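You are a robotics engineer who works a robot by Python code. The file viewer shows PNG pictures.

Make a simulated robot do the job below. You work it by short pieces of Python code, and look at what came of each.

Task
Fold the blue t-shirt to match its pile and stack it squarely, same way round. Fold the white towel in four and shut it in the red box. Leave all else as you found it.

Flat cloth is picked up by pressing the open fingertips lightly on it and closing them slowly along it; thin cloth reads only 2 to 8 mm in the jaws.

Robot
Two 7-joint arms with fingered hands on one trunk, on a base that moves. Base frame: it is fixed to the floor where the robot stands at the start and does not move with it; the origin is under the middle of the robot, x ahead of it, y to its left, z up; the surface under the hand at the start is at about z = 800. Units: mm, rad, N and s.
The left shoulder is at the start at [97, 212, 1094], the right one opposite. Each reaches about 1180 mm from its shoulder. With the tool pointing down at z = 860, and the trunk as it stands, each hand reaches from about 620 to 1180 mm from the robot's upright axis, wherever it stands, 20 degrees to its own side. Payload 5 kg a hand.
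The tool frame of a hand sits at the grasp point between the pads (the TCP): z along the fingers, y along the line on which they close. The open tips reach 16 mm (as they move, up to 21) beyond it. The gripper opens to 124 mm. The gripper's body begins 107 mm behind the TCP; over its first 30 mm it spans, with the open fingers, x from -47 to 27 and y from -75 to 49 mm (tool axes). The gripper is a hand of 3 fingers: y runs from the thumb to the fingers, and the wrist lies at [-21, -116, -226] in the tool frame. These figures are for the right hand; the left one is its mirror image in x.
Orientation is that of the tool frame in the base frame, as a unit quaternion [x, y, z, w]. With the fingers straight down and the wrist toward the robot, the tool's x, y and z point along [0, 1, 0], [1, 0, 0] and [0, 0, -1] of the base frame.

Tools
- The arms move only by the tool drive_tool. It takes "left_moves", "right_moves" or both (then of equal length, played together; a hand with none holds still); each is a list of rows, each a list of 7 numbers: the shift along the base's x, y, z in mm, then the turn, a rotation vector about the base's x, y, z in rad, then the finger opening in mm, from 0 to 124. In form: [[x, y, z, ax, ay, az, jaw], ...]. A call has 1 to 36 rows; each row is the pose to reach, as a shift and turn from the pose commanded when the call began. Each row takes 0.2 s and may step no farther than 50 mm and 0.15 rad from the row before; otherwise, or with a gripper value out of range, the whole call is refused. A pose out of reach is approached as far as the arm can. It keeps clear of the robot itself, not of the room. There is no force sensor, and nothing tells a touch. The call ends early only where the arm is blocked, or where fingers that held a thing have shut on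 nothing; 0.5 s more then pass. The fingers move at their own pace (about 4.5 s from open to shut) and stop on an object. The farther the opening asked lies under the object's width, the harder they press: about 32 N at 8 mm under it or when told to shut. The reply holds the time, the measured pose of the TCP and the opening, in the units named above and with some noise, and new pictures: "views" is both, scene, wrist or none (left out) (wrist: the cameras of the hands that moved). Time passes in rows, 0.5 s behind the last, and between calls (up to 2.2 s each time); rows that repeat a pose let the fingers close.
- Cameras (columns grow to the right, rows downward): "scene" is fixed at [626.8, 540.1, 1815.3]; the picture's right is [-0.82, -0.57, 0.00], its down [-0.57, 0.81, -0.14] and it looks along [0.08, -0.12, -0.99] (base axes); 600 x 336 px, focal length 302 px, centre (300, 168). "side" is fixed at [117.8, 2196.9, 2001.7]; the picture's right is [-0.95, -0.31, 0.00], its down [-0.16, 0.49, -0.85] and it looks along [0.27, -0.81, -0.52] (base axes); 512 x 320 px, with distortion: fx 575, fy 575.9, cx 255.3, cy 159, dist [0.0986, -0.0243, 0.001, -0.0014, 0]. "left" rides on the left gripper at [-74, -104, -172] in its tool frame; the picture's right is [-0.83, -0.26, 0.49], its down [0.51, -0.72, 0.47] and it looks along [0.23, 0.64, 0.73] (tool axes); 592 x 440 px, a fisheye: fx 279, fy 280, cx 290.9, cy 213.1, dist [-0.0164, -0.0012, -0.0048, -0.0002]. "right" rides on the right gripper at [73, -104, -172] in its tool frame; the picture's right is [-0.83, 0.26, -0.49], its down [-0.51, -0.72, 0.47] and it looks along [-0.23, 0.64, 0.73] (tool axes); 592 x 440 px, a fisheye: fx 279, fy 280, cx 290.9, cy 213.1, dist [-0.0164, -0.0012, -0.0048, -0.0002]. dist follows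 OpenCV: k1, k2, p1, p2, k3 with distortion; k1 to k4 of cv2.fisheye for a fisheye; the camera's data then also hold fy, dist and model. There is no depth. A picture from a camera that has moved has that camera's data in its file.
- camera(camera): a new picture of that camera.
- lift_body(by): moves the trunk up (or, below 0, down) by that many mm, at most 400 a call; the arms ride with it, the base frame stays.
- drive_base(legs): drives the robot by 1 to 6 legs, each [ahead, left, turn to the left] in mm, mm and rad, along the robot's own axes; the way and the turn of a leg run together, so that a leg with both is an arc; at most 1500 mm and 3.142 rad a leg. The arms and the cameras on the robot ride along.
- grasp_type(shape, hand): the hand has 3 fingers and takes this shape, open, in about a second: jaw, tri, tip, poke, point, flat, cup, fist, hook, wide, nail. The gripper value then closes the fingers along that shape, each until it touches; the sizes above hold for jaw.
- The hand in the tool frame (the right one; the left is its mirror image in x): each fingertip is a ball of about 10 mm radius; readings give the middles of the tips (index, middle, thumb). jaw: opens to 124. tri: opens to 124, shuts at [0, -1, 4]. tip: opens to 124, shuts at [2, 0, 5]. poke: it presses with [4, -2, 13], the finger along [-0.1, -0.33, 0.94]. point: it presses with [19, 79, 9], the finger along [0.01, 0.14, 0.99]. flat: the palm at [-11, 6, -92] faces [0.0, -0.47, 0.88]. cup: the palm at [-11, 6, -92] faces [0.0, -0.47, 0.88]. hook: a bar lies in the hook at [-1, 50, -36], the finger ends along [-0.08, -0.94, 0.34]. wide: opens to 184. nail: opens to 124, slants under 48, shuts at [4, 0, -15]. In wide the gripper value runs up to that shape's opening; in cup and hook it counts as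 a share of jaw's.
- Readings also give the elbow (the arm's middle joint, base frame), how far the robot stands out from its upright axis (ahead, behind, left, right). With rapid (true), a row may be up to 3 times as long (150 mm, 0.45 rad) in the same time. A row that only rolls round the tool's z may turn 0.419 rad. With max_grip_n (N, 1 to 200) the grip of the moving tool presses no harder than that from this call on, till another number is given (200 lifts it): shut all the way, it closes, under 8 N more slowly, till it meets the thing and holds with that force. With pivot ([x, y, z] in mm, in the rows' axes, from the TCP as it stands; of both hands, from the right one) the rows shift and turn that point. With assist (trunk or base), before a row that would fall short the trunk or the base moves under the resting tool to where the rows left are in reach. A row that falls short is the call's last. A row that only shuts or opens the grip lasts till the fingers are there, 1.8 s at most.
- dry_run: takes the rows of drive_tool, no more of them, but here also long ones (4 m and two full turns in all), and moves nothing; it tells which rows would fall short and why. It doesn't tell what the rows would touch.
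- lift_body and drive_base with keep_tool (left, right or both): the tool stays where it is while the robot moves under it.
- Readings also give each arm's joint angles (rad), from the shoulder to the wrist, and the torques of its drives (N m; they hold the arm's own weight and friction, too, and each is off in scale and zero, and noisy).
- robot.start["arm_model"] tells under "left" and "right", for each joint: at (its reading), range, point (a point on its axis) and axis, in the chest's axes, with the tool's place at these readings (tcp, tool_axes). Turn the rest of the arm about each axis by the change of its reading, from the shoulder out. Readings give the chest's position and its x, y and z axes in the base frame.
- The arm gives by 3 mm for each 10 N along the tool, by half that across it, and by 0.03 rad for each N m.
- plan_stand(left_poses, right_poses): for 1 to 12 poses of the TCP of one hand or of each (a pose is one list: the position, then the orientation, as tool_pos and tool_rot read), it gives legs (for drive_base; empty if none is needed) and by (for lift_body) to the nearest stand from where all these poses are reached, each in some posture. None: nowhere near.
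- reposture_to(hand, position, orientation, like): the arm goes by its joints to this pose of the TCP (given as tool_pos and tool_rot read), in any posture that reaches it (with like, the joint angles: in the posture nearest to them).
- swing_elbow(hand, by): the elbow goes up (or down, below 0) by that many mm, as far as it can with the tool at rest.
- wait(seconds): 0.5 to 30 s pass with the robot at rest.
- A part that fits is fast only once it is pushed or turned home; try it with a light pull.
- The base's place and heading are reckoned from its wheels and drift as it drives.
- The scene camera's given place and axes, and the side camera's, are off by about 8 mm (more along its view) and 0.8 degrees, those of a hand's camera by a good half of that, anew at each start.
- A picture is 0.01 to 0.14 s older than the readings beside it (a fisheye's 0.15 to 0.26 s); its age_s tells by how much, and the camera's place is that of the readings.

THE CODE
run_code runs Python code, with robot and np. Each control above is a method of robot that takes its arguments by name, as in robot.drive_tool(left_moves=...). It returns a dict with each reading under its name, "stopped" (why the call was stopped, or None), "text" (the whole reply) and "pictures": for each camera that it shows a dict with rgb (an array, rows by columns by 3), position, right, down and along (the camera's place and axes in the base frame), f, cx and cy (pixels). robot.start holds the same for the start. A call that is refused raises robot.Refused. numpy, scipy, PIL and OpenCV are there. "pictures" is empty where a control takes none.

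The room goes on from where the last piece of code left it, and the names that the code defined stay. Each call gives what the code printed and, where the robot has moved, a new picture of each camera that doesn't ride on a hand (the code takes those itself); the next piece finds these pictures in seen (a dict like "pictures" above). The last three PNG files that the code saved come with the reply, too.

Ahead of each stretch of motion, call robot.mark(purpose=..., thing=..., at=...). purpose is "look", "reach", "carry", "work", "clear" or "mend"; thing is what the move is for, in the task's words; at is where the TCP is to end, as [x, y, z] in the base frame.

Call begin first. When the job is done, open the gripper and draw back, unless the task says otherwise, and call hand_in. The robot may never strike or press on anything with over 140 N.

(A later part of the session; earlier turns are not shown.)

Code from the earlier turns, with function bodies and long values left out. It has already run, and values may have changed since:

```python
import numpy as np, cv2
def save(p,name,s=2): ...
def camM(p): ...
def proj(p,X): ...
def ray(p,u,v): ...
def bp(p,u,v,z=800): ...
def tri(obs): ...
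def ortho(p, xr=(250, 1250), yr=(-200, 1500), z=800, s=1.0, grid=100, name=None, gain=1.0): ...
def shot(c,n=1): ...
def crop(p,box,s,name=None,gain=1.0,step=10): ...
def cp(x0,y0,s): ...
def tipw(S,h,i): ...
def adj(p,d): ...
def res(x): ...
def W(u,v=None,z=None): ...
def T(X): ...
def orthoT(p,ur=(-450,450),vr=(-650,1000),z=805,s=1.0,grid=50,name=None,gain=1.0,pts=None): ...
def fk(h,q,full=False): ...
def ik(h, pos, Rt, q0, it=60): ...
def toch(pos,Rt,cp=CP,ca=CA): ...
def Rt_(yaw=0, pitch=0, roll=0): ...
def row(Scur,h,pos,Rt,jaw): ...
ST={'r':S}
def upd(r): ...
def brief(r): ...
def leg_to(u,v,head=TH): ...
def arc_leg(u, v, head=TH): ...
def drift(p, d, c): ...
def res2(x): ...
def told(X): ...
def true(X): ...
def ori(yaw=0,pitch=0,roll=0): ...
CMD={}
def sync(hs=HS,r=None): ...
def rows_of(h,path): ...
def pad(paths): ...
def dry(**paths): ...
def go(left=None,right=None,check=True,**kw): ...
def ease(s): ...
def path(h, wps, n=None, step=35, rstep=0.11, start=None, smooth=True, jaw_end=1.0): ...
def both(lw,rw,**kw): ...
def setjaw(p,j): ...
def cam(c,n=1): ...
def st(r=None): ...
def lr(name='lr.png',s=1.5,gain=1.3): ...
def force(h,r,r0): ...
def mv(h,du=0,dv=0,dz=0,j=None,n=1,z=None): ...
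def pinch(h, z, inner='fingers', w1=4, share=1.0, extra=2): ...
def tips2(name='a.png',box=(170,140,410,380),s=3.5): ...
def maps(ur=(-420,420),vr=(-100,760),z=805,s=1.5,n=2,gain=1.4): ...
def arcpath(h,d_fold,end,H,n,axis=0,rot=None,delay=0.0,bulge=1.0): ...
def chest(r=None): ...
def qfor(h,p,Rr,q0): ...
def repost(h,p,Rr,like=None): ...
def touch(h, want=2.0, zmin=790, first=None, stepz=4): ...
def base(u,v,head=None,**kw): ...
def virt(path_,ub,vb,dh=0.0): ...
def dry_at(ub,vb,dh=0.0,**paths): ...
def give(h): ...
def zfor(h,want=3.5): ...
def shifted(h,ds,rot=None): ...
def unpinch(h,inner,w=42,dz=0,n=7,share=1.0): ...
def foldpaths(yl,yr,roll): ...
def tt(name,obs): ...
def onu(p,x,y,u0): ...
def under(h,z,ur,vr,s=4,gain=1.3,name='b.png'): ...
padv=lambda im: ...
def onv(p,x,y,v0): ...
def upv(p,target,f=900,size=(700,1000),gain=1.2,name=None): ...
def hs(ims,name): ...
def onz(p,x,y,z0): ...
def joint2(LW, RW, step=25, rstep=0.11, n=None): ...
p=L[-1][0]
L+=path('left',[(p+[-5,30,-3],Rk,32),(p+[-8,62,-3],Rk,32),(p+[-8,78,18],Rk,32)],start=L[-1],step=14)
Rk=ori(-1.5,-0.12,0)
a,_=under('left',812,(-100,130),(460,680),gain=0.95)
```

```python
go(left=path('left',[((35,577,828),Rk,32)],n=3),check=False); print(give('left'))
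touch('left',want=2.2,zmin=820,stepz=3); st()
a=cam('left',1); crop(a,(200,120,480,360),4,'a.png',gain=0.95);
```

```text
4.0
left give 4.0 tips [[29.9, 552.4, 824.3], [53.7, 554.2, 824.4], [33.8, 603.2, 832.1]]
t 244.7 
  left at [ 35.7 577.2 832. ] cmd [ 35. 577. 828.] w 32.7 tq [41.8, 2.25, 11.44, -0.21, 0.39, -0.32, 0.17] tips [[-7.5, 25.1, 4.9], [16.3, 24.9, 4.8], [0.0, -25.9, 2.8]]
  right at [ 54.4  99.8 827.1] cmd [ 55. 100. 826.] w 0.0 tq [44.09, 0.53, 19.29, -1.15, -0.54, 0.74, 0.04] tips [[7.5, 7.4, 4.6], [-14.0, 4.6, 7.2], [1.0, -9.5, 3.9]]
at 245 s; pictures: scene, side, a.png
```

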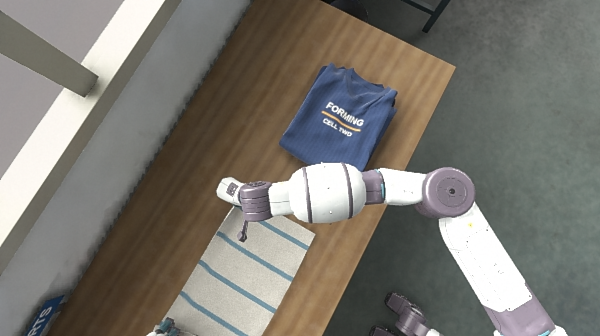

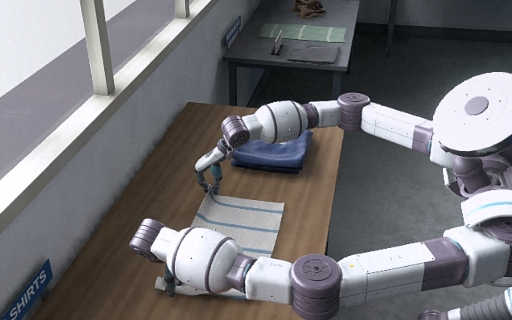

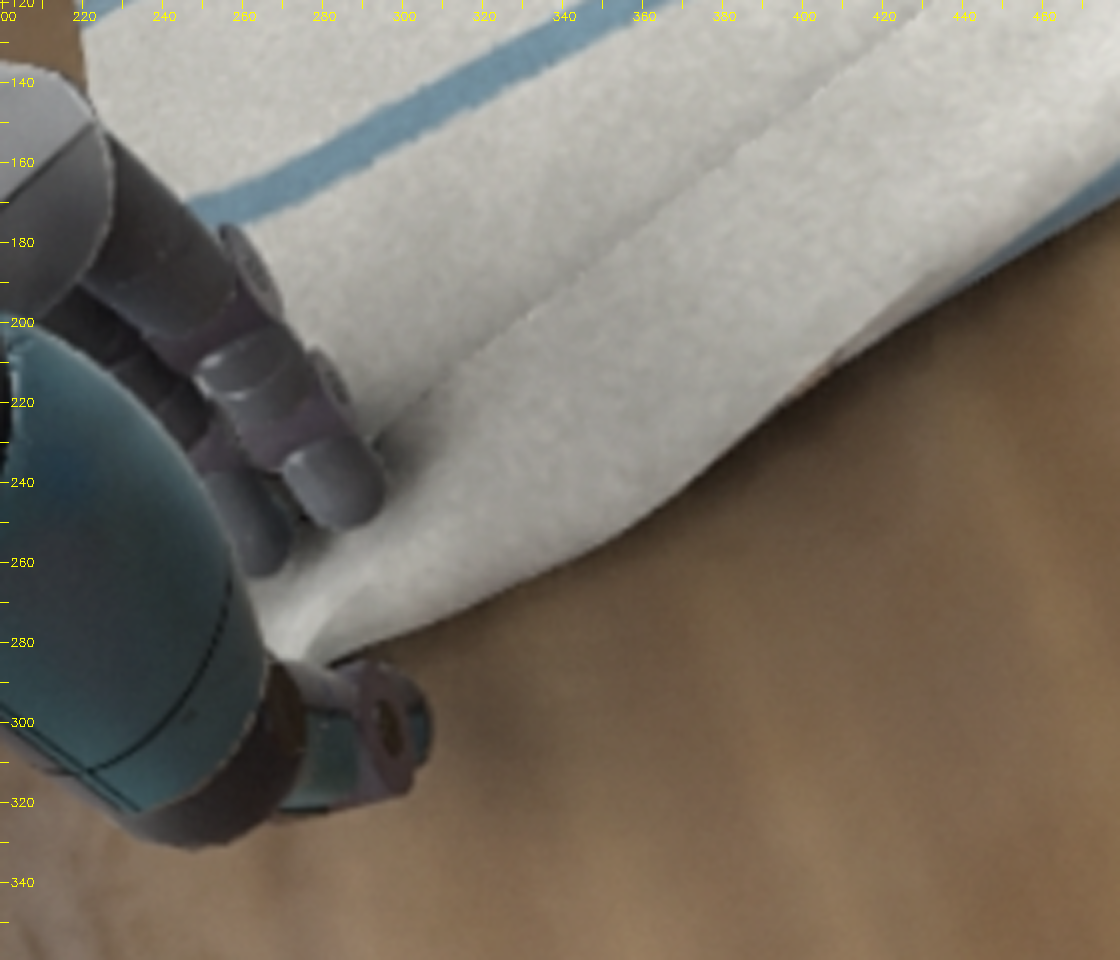

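```python
robot.mark(purpose='mend',thing='white towel',at=W(35,680,850).tolist())
go(left=mv('left',z=830)+path('left',[((35,662,829),Rk,32),((35,682,850),Rk,32)],start=(np.array([35,577,830.]),Rk,32),step=11)); st()
a=cam('left',2)
crop(a,(140,20,560,340),3,'a.png',gain=0.95)
orthoT(a,(-260,130),(420,720),z=811,s=3,grid=20,name='b.png',gain=0.95,pts=[T(true(tipw(ST['r'],'left',i))) for i in range(3)]);
```

```text
t 248.0 
  left at [ 35.3 683.4 849.7] cmd [ 35. 682. 850.] w 32.7 tq [46.92, 0.98, 12.85, 0.55, 1.09, -0.22, 0.1] tips [[-7.5, 25.1, 4.9], [15.3, 25.8, 4.7], [-0.3, -27.5, 3.5]]
  right at [ 54.9 100.3 826.4] cmd [ 55. 100. 826.] w 0.0 tq [44.91, 0.59, 19.25, -1.07, -0.48, 0.65, 0.04] tips [[7.5, 7.4, 4.6], [-14.0, 4.6, 7.2], [1.0, -9.5, 3.9]]
at 248 s; pictures: scene, side, a.png, b.png
```

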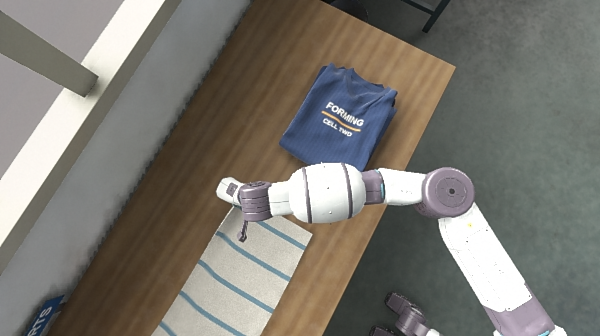

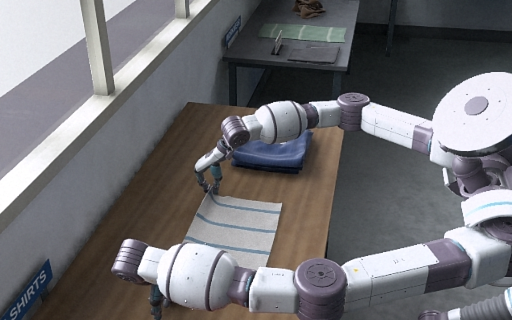

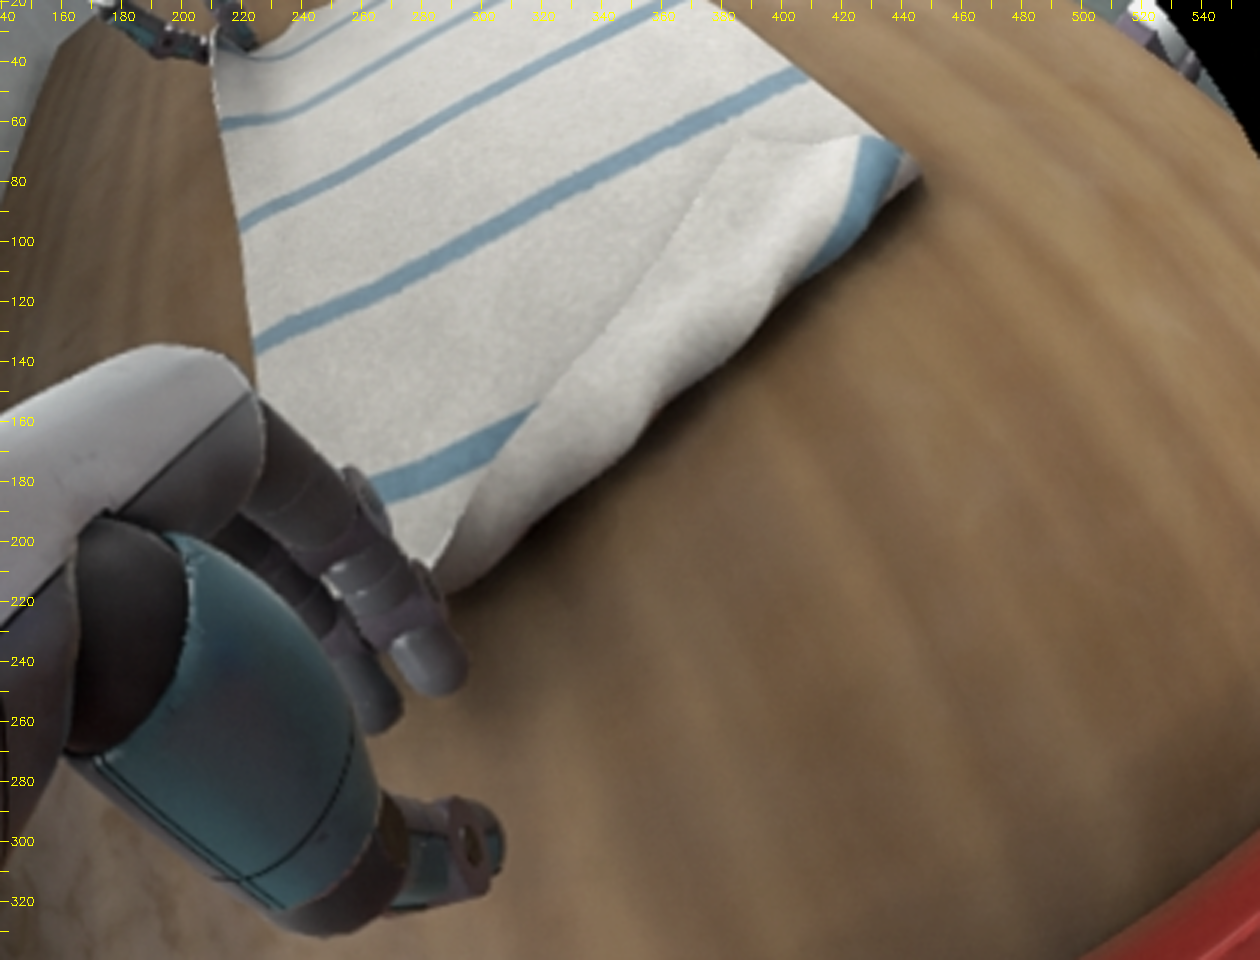

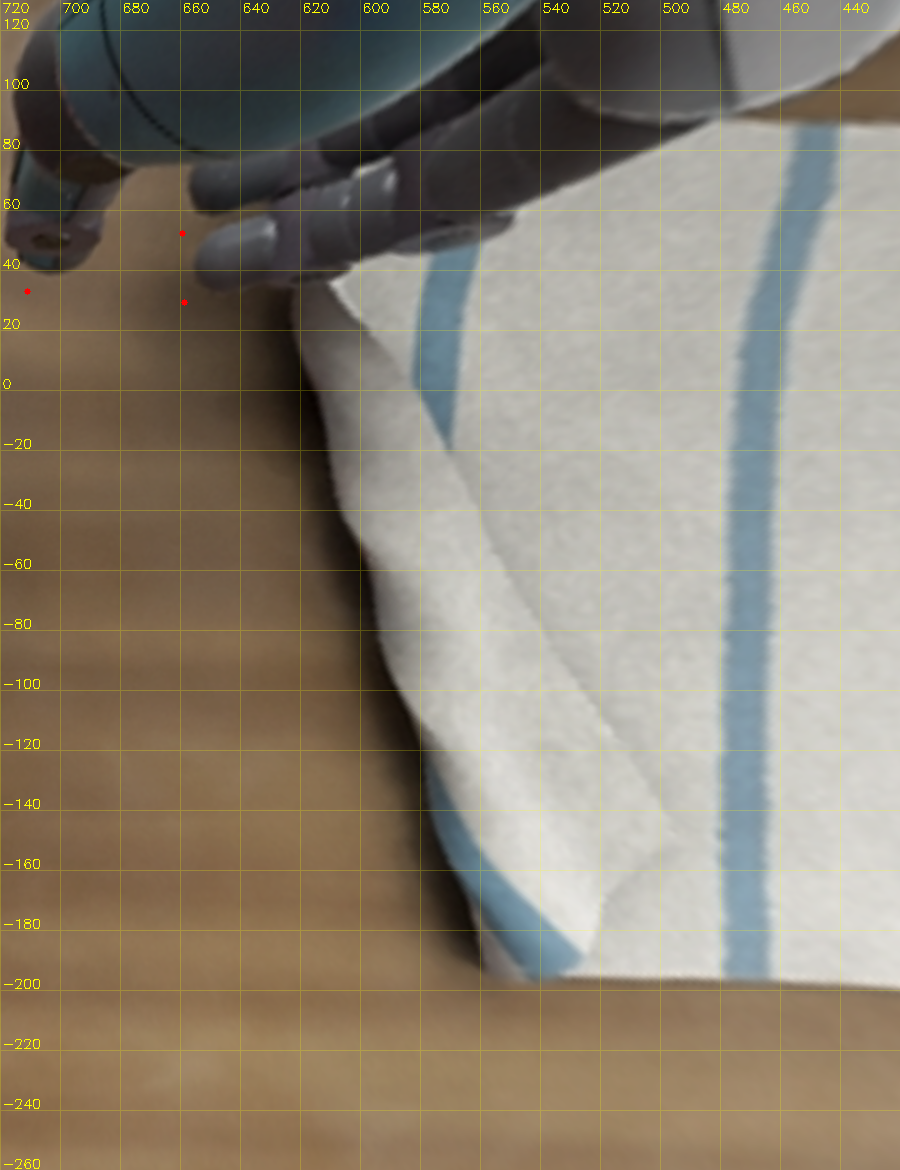

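```python
robot.mark(purpose='reach',thing='white towel',at=W(75,605,824).tolist())
Rk=ori(0,0.0,0)
go(left=path('left',[((50,660,885),ori(-0.9,-0.05,0),38),((74,607,878),Rk,44)],step=20,rstep=0.135)); st()
a,_=under('left',811,(-60,160),(480,700),gain=0.95)
crop(a,(180,160,460,420),4,'a.png',gain=0.95);
B=cam('side',2); c=proj(B,W(60,600,820)).astype(int)
crop(B,(c[0]-45,c[1]-45,c[0]+45,min(320,c[1]+30)),10,'c.png',gain=1.2);
```

```text
t 251.7 
  left at [ 73.6 607.7 878.3] cmd [ 74. 607. 878.] w 44.1 tq [44.52, -2.67, 19.67, -4.7, -0.79, 0.81, 0.28] tips [[-8.3, 30.7, 4.9], [16.4, 31.1, 5.6], [0.5, -32.0, 2.6]]
  right at [ 55.  100.2 826.3] cmd [ 55. 100. 826.] w 0.0 tq [44.56, 1.21, 19.33, -0.99, -0.4, 0.67, 0.01] tips [[7.5, 7.4, 4.6], [-13.4, 4.4, 6.3], [1.0, -9.5, 3.9]]
left [[104.2, 599.2, 873.6], [104.8, 623.9, 872.8], [41.6, 608.3, 875.5]]
at 252 s; pictures: scene, side, b.png, a.png, c.png
```

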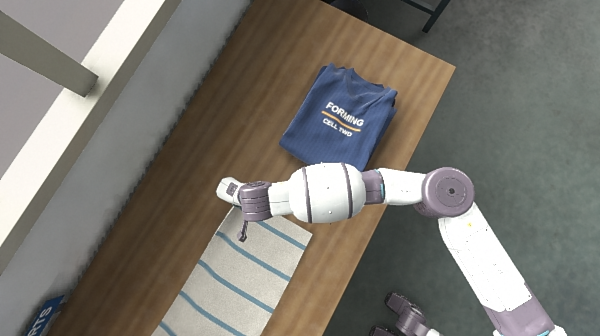

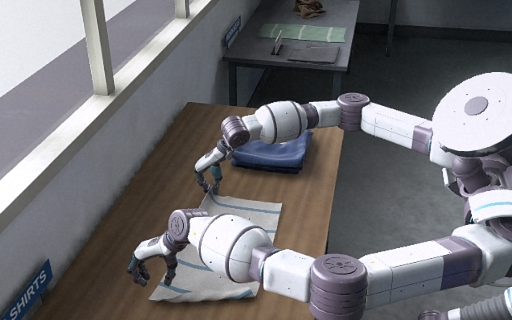

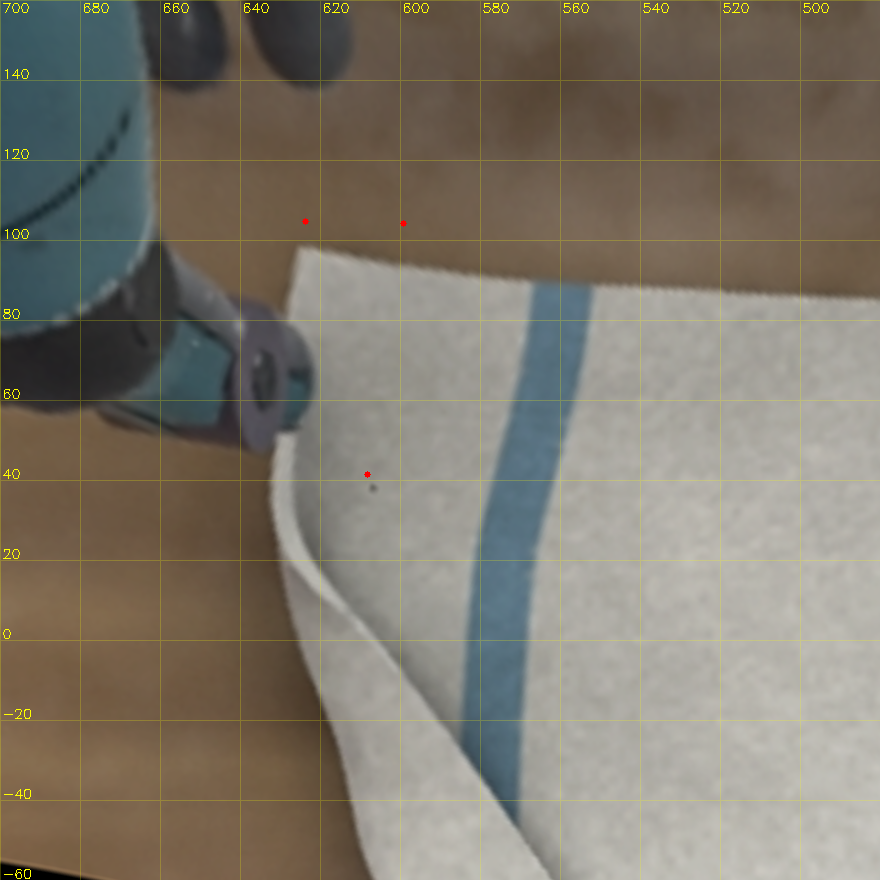

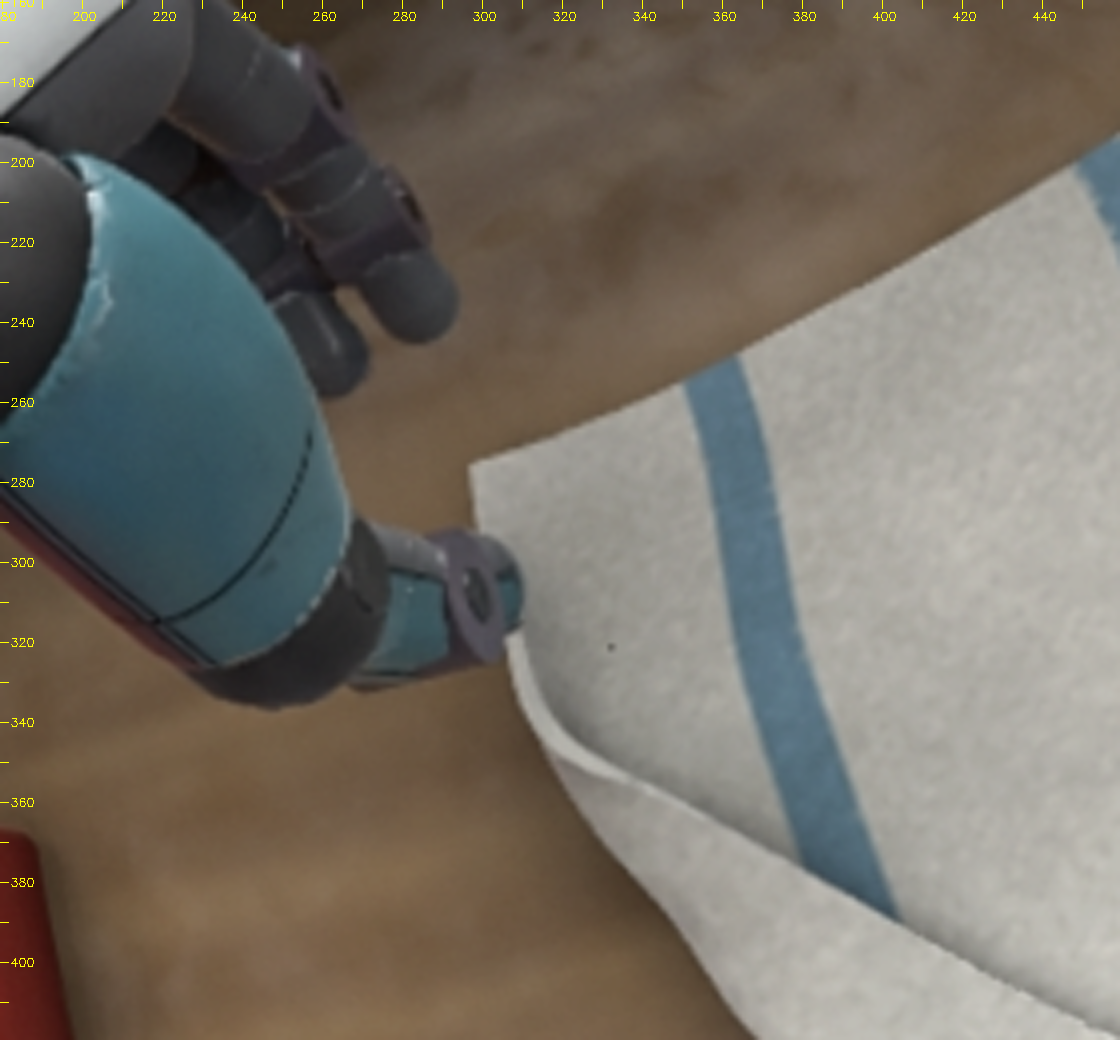

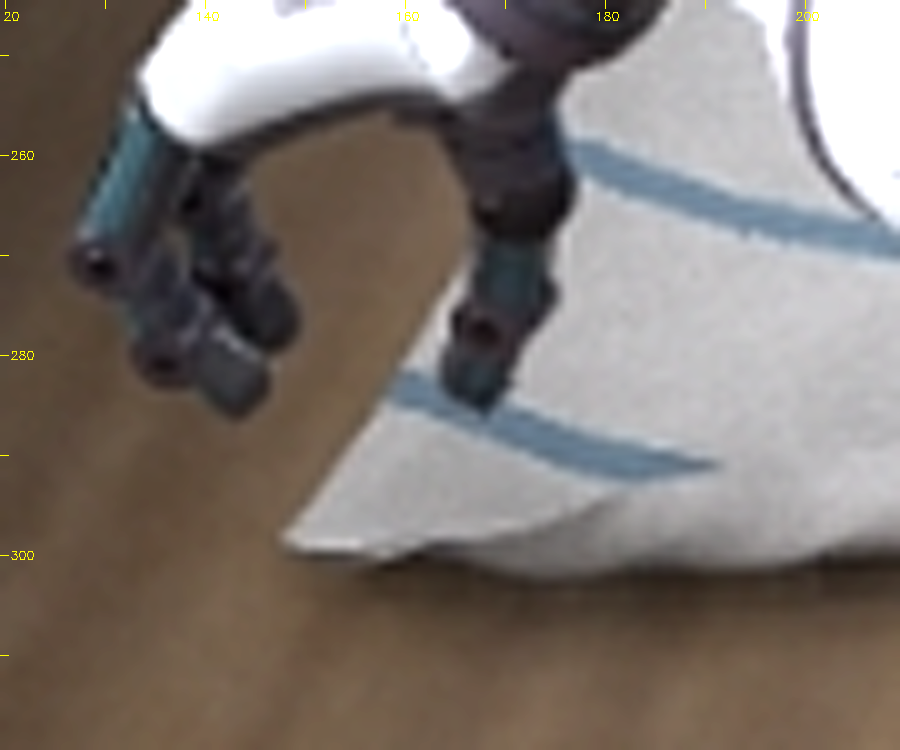

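```python
tt('C1',[(a,296.5,275.5),(B,147.6,298.8)])
tt('stripe end',[(a,357,252),(B,158.8,283)])
A=cam('scene',2); orthoT(A,(-260,160),(40,660),z=805,s=2,name='m1.png',gain=1.1);
```

```text
C1 [103. 628. 806.] [0.6 0.6]
stripe end [ 94. 560. 804.] [1.2 1.2]
at 252 s; pictures: m1.png
```

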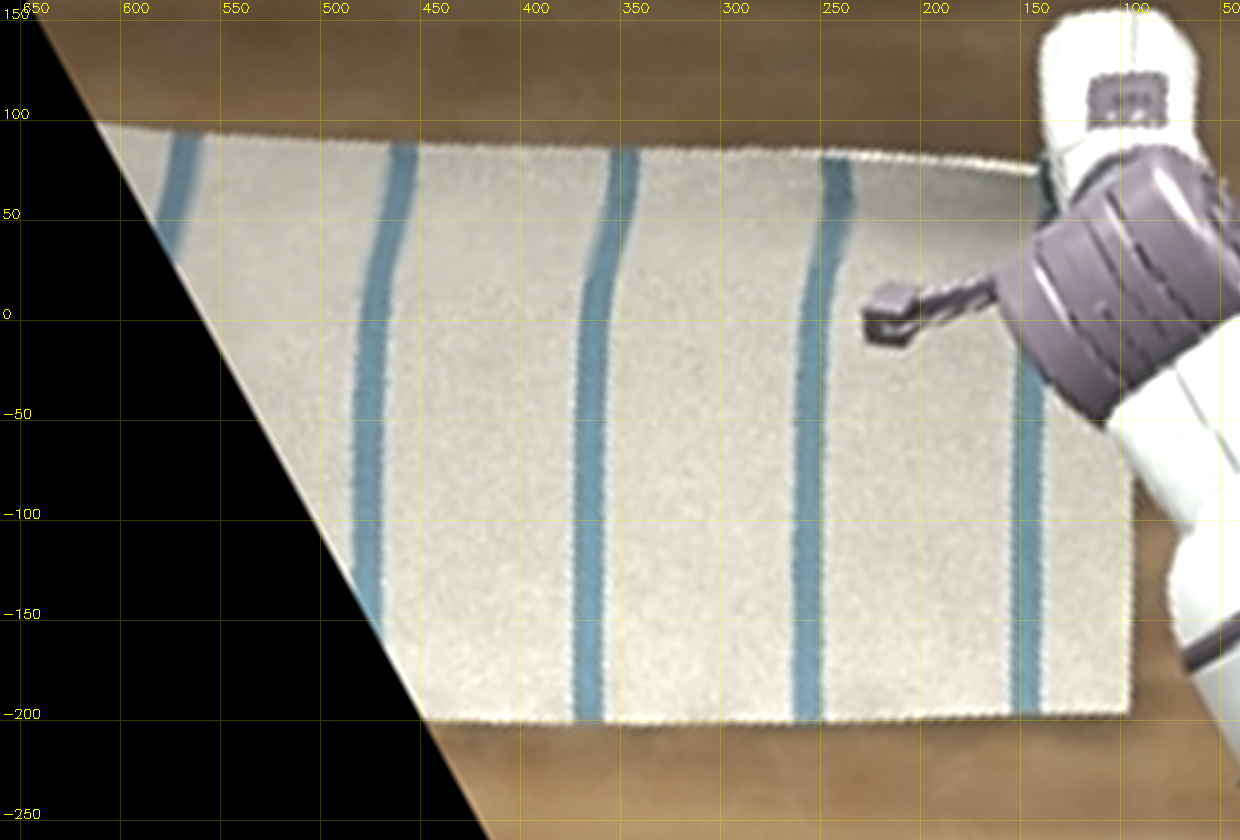

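```python
Rk=ori(0,0.04,0)
go(left=path('left',[((69,598,848),Rk,28),((69,598,822),Rk,26)],step=16),check=False); print(give('left')); st()
print([T(true(tipw(ST['r'],'left',i))).round(1).tolist() for i in range(3)])
a=cam('left',1); crop(a,(200,170,420,380),4.5,'a.png',gain=1.0);
```

```text
4.2000000000000455
t 253.2 
  left at [ 67.9 598.5 826.2] cmd [ 69. 598. 822.] w 25.1 tq [37.81, -1.35, 16.61, -3.55, -0.34, 0.39, 0.21] tips [[-8.1, 19.0, 4.6], [16.2, 19.8, 4.1], [0.2, -18.0, 1.6]]
  right at [ 54.4 100.  826.9] cmd [ 55. 100. 826.] w 0.0 tq [44.21, 0.85, 19.25, -0.84, -0.41, 0.74, 0.05] tips [[7.5, 7.4, 4.6], [-13.4, 4.4, 6.3], [1.0, -9.5, 3.9]]
[[87.1, 590.3, 822.4], [87.9, 614.6, 822.9], [50.0, 598.7, 823.9]]
at 253 s; pictures: scene, side, a.png
```

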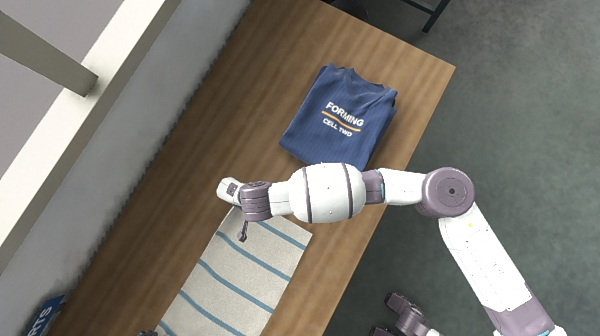

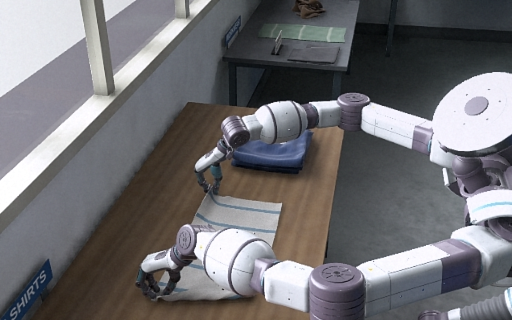

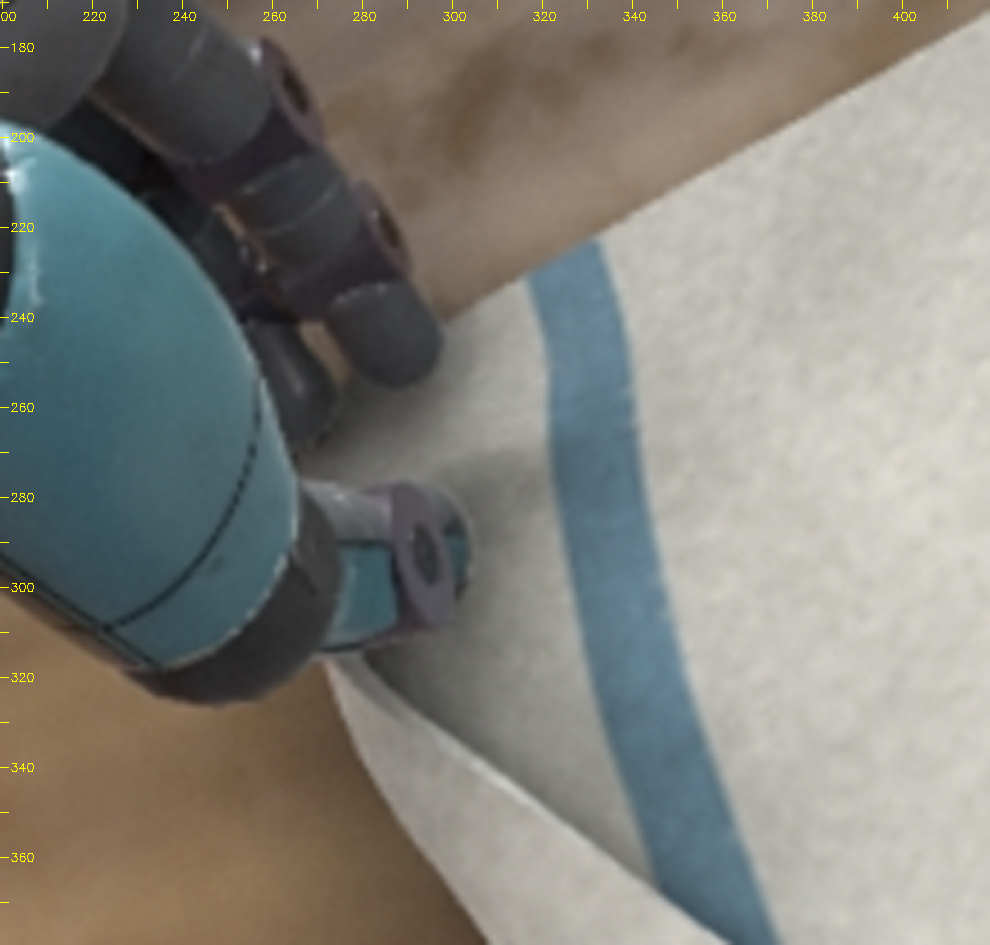

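```python
Rk=ori(0,0.05,0)
first=[(np.array([68,598,832.]),Rk,26),(np.array([66,598,832.]),Rk,33),(np.array([66,598,830.]),Rk,33),(np.array([66,598,822.]),Rk,33),(np.array([66,598,822.]),Rk,33)]
old=CMD['left']; CMD['left']=first[-1]; Pn=pinch('left',822,inner='thumb',extra=2); CMD['left']=old
go(left=first+Pn,check=False); st(); print(give('left'))
a=cam('left',1); crop(a,(200,170,420,380),4.5,'a.png',gain=1.0);
```

```text
t 256.6 
  left at [ 51.  598.1 825.4] cmd [ 51.5 598.  822. ] w 8.4 tq [38.87, -1.12, 15.99, -2.84, -0.56, -0.15, 0.08] tips [[-5.2, 14.1, 4.5], [16.1, 9.7, 3.2], [0.0, -7.6, 1.0]]
  right at [ 54.5 100.  826.8] cmd [ 55. 100. 826.] w 0.0 tq [45.13, 0.42, 19.43, -0.7, -0.44, 0.67, 0.01] tips [[7.5, 7.4, 4.6], [-13.4, 4.4, 6.3], [1.0, -9.5, 3.9]]
3.3999999999999773
at 257 s; pictures: scene, side, a.png
```

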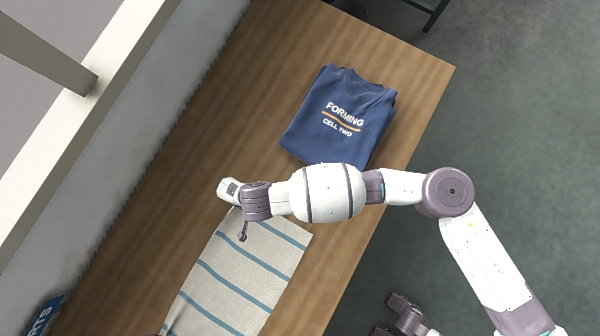

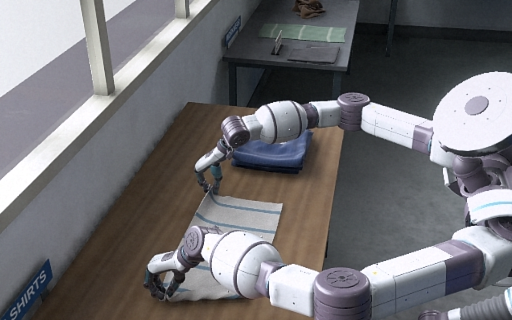

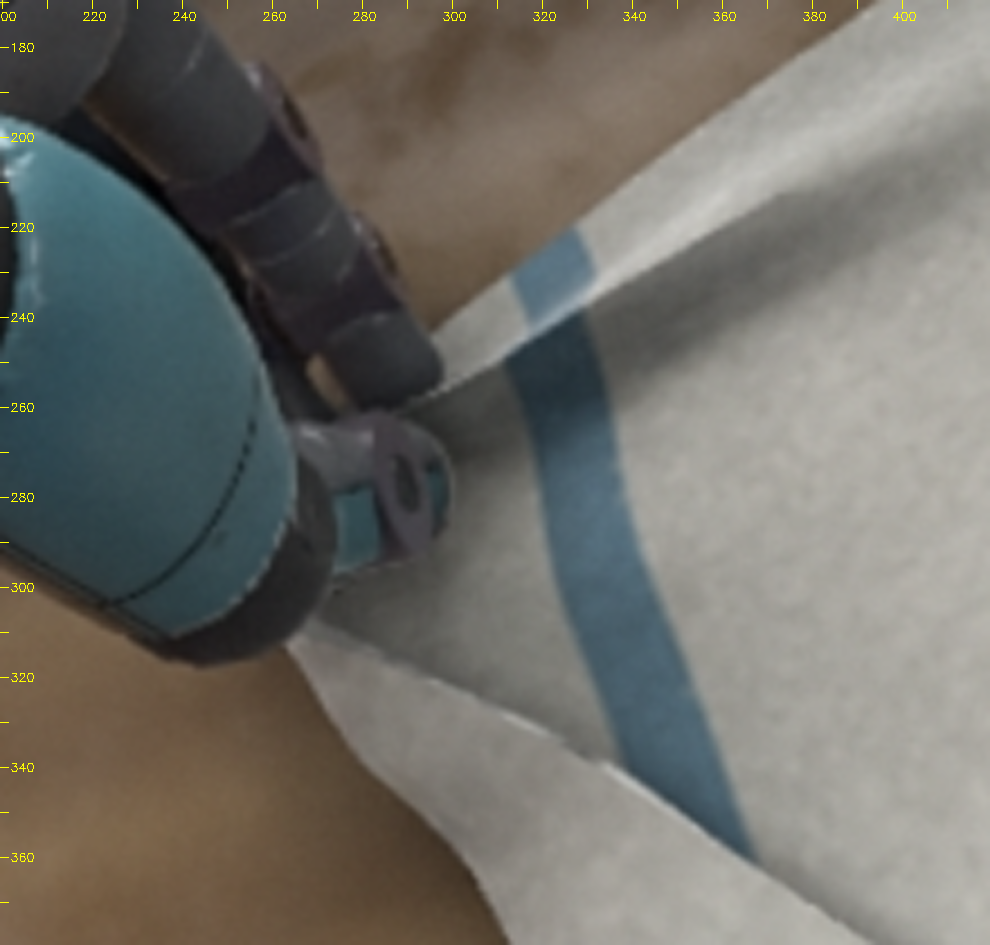

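```python
robot.mark(purpose='work',thing='white towel',at=W(45,599,1125).tolist())
P=joint2([((50,599,920),ori(0,0.05,0),0)],[((52,100,925),ori(0,0.0,0),0)],step=22)
go(**P); st()
a,b=lr(gain=1.0)
```

```text
t 258.8 
  left at [ 48.7 599.5 919.6] cmd [ 50. 599. 920.] w 8.0 tq [42.68, -3.49, 19.83, -4.83, -0.87, 0.81, 0.29] tips [[-5.0, 13.4, 3.8], [15.2, 9.9, 3.1], [-0.2, -7.9, 1.6]]
  right at [ 51.7 101.1 925.8] cmd [ 52. 100. 925.] w 0.0 tq [42.94, 0.23, 20.61, -2.2, -0.66, 0.63, -0.02] tips [[7.5, 7.4, 4.6], [-13.4, 4.4, 6.3], [1.0, -9.5, 3.9]]
at 259 s; pictures: scene, side, lr.png
```

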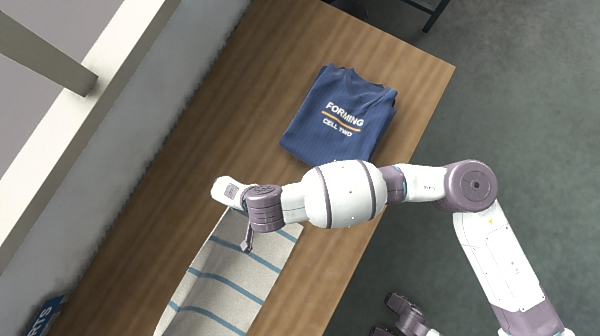

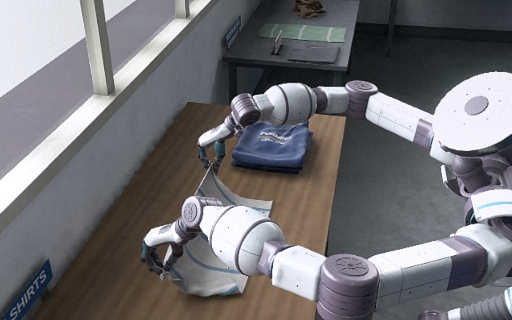

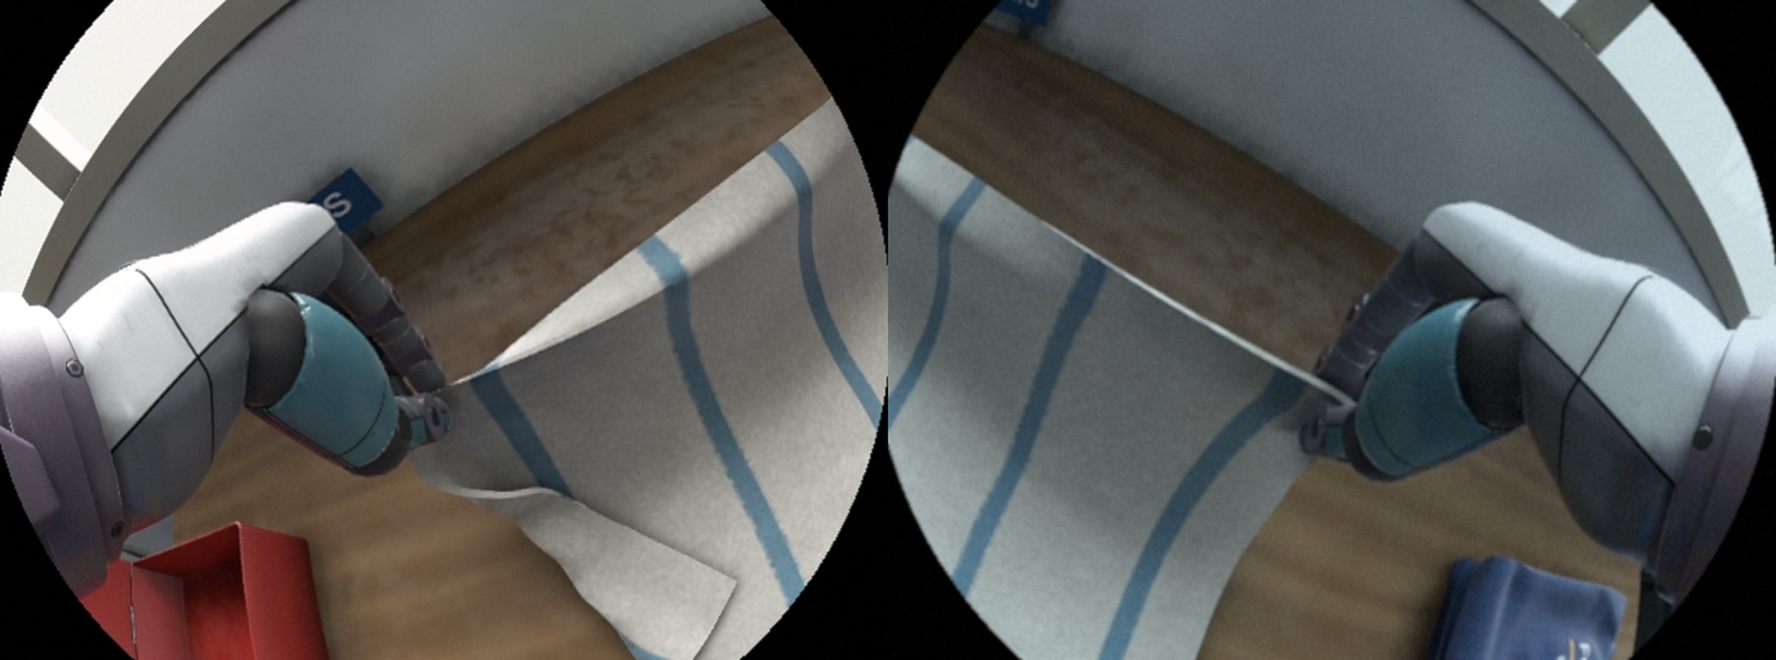

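```python
P=joint2([((45,600,1110),ori(0,0.05,0),0)],[((45,99,1120),ori(0,0.0,0),0)],step=28)
go(**P); st()
a,b=lr(gain=1.1)
B=cam('side',2); crop(B,(130,110,260,300),5,'c.png',gain=1.2);
```

```text
t 261.6 
  left at [  43.8  600.6 1109.5] cmd [  45.  600. 1110.] w 8.0 tq [42.17, -7.07, 18.61, -4.8, -0.94, 0.99, 0.28] tips [[-5.0, 13.4, 3.8], [15.2, 9.9, 3.1], [-0.2, -7.9, 1.6]]
  right at [  44.9   99.3 1120.5] cmd [  45.   99. 1120.] w 0.0 tq [42.77, -3.39, 18.26, -3.34, -0.83, 0.84, 0.02] tips [[7.5, 7.4, 4.6], [-13.4, 4.4, 6.3], [1.0, -9.5, 3.9]]
at 263 s; pictures: scene, side, lr.png, c.png
```

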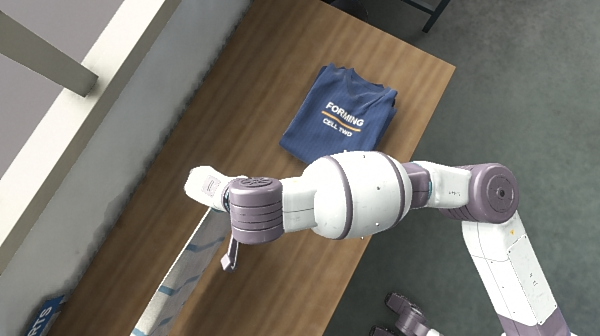

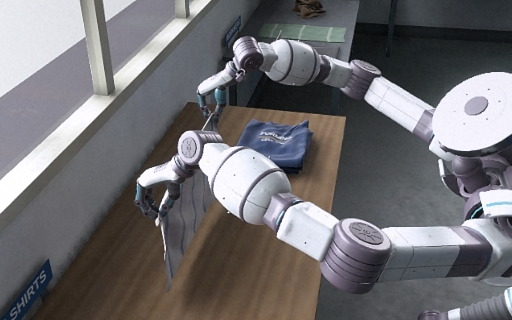

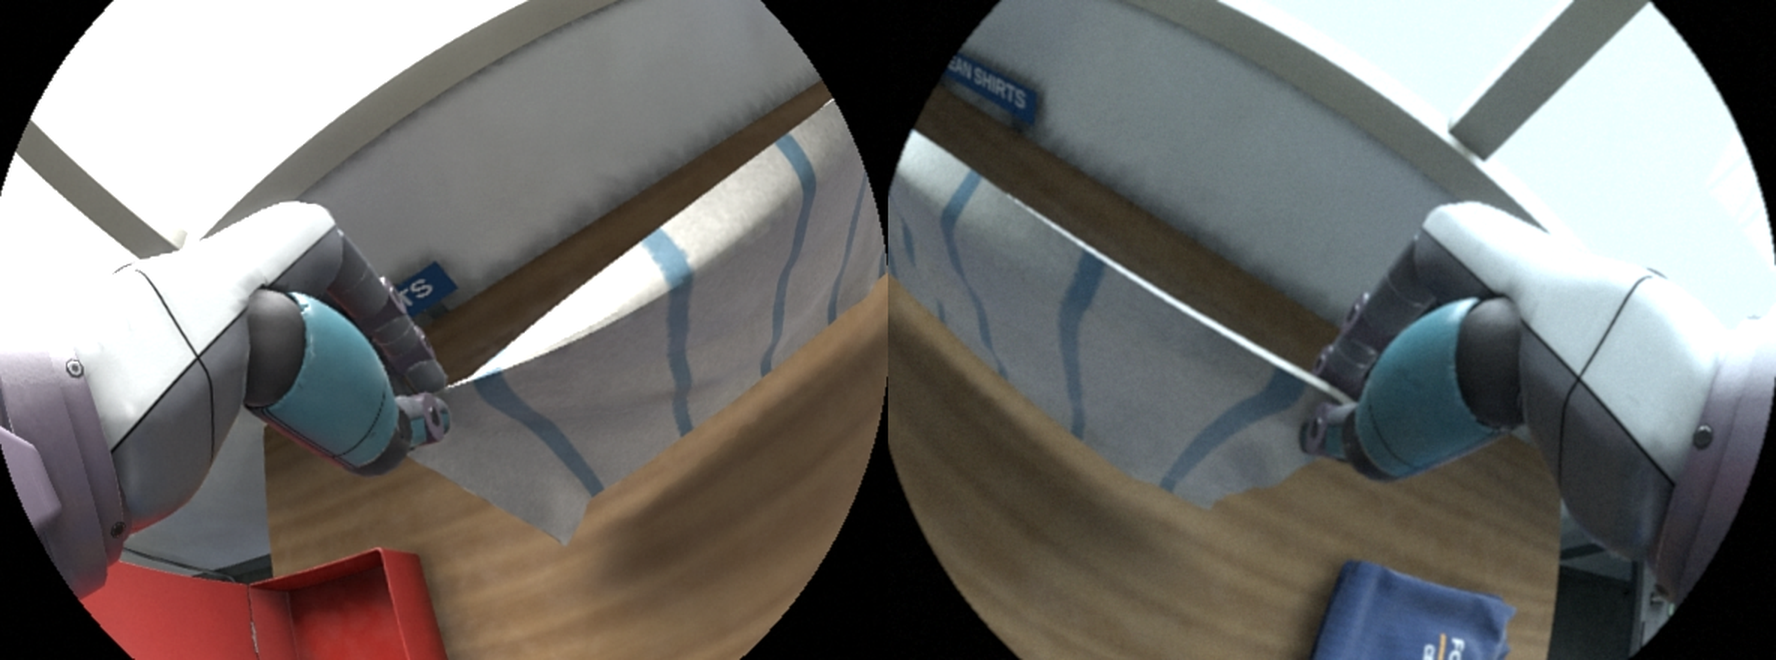

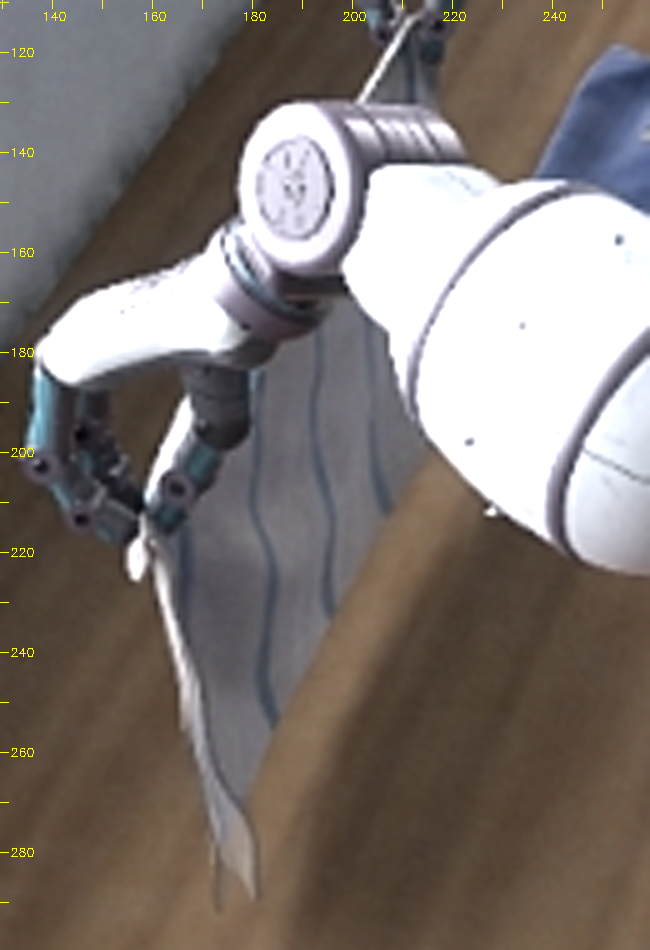

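```python
LW=[((10,600,1062),ori(0,0.08,0),0),((-120,600,975),ori(0,0.1,0),0),((-250,600,905),ori(0,0.05,0),0)]
RW=[((10,99,1072),ori(0,0.05,0),0),((-120,99,982),ori(0,0.08,0),0),((-258,99,905),ori(0,0.03,0),0)]
P=joint2(LW,RW,step=26); print(len(P['left']))
robot.mark(purpose='work',thing='white towel',at=W(-250,600,905).tolist())
go(**P); st()
a,b=lr(gain=1.0)
A,B=maps((-350,150),(20,700),z=803,s=1.7,gain=1.1)
```

```text
19
t 268.1 
  left at [-250.7  600.8  905.4] cmd [-250.  600.  905.] w 8.0 tq [23.52, -7.77, 17.68, -2.88, -0.95, 0.3, 0.2] tips [[-5.0, 13.4, 3.8], [15.2, 9.9, 3.1], [-0.2, -7.9, 1.6]]
  right at [-257.9   99.6  905.3] cmd [-258.   99.  905.] w 0.0 tq [23.72, -1.59, 17.45, -2.78, -1.09, 0.36, 0.05] tips [[7.5, 7.4, 4.6], [-13.8, 4.2, 6.0], [1.0, -9.5, 3.9]]
at 268 s; pictures: scene, side, lr.png, m1.png, m2.png
```

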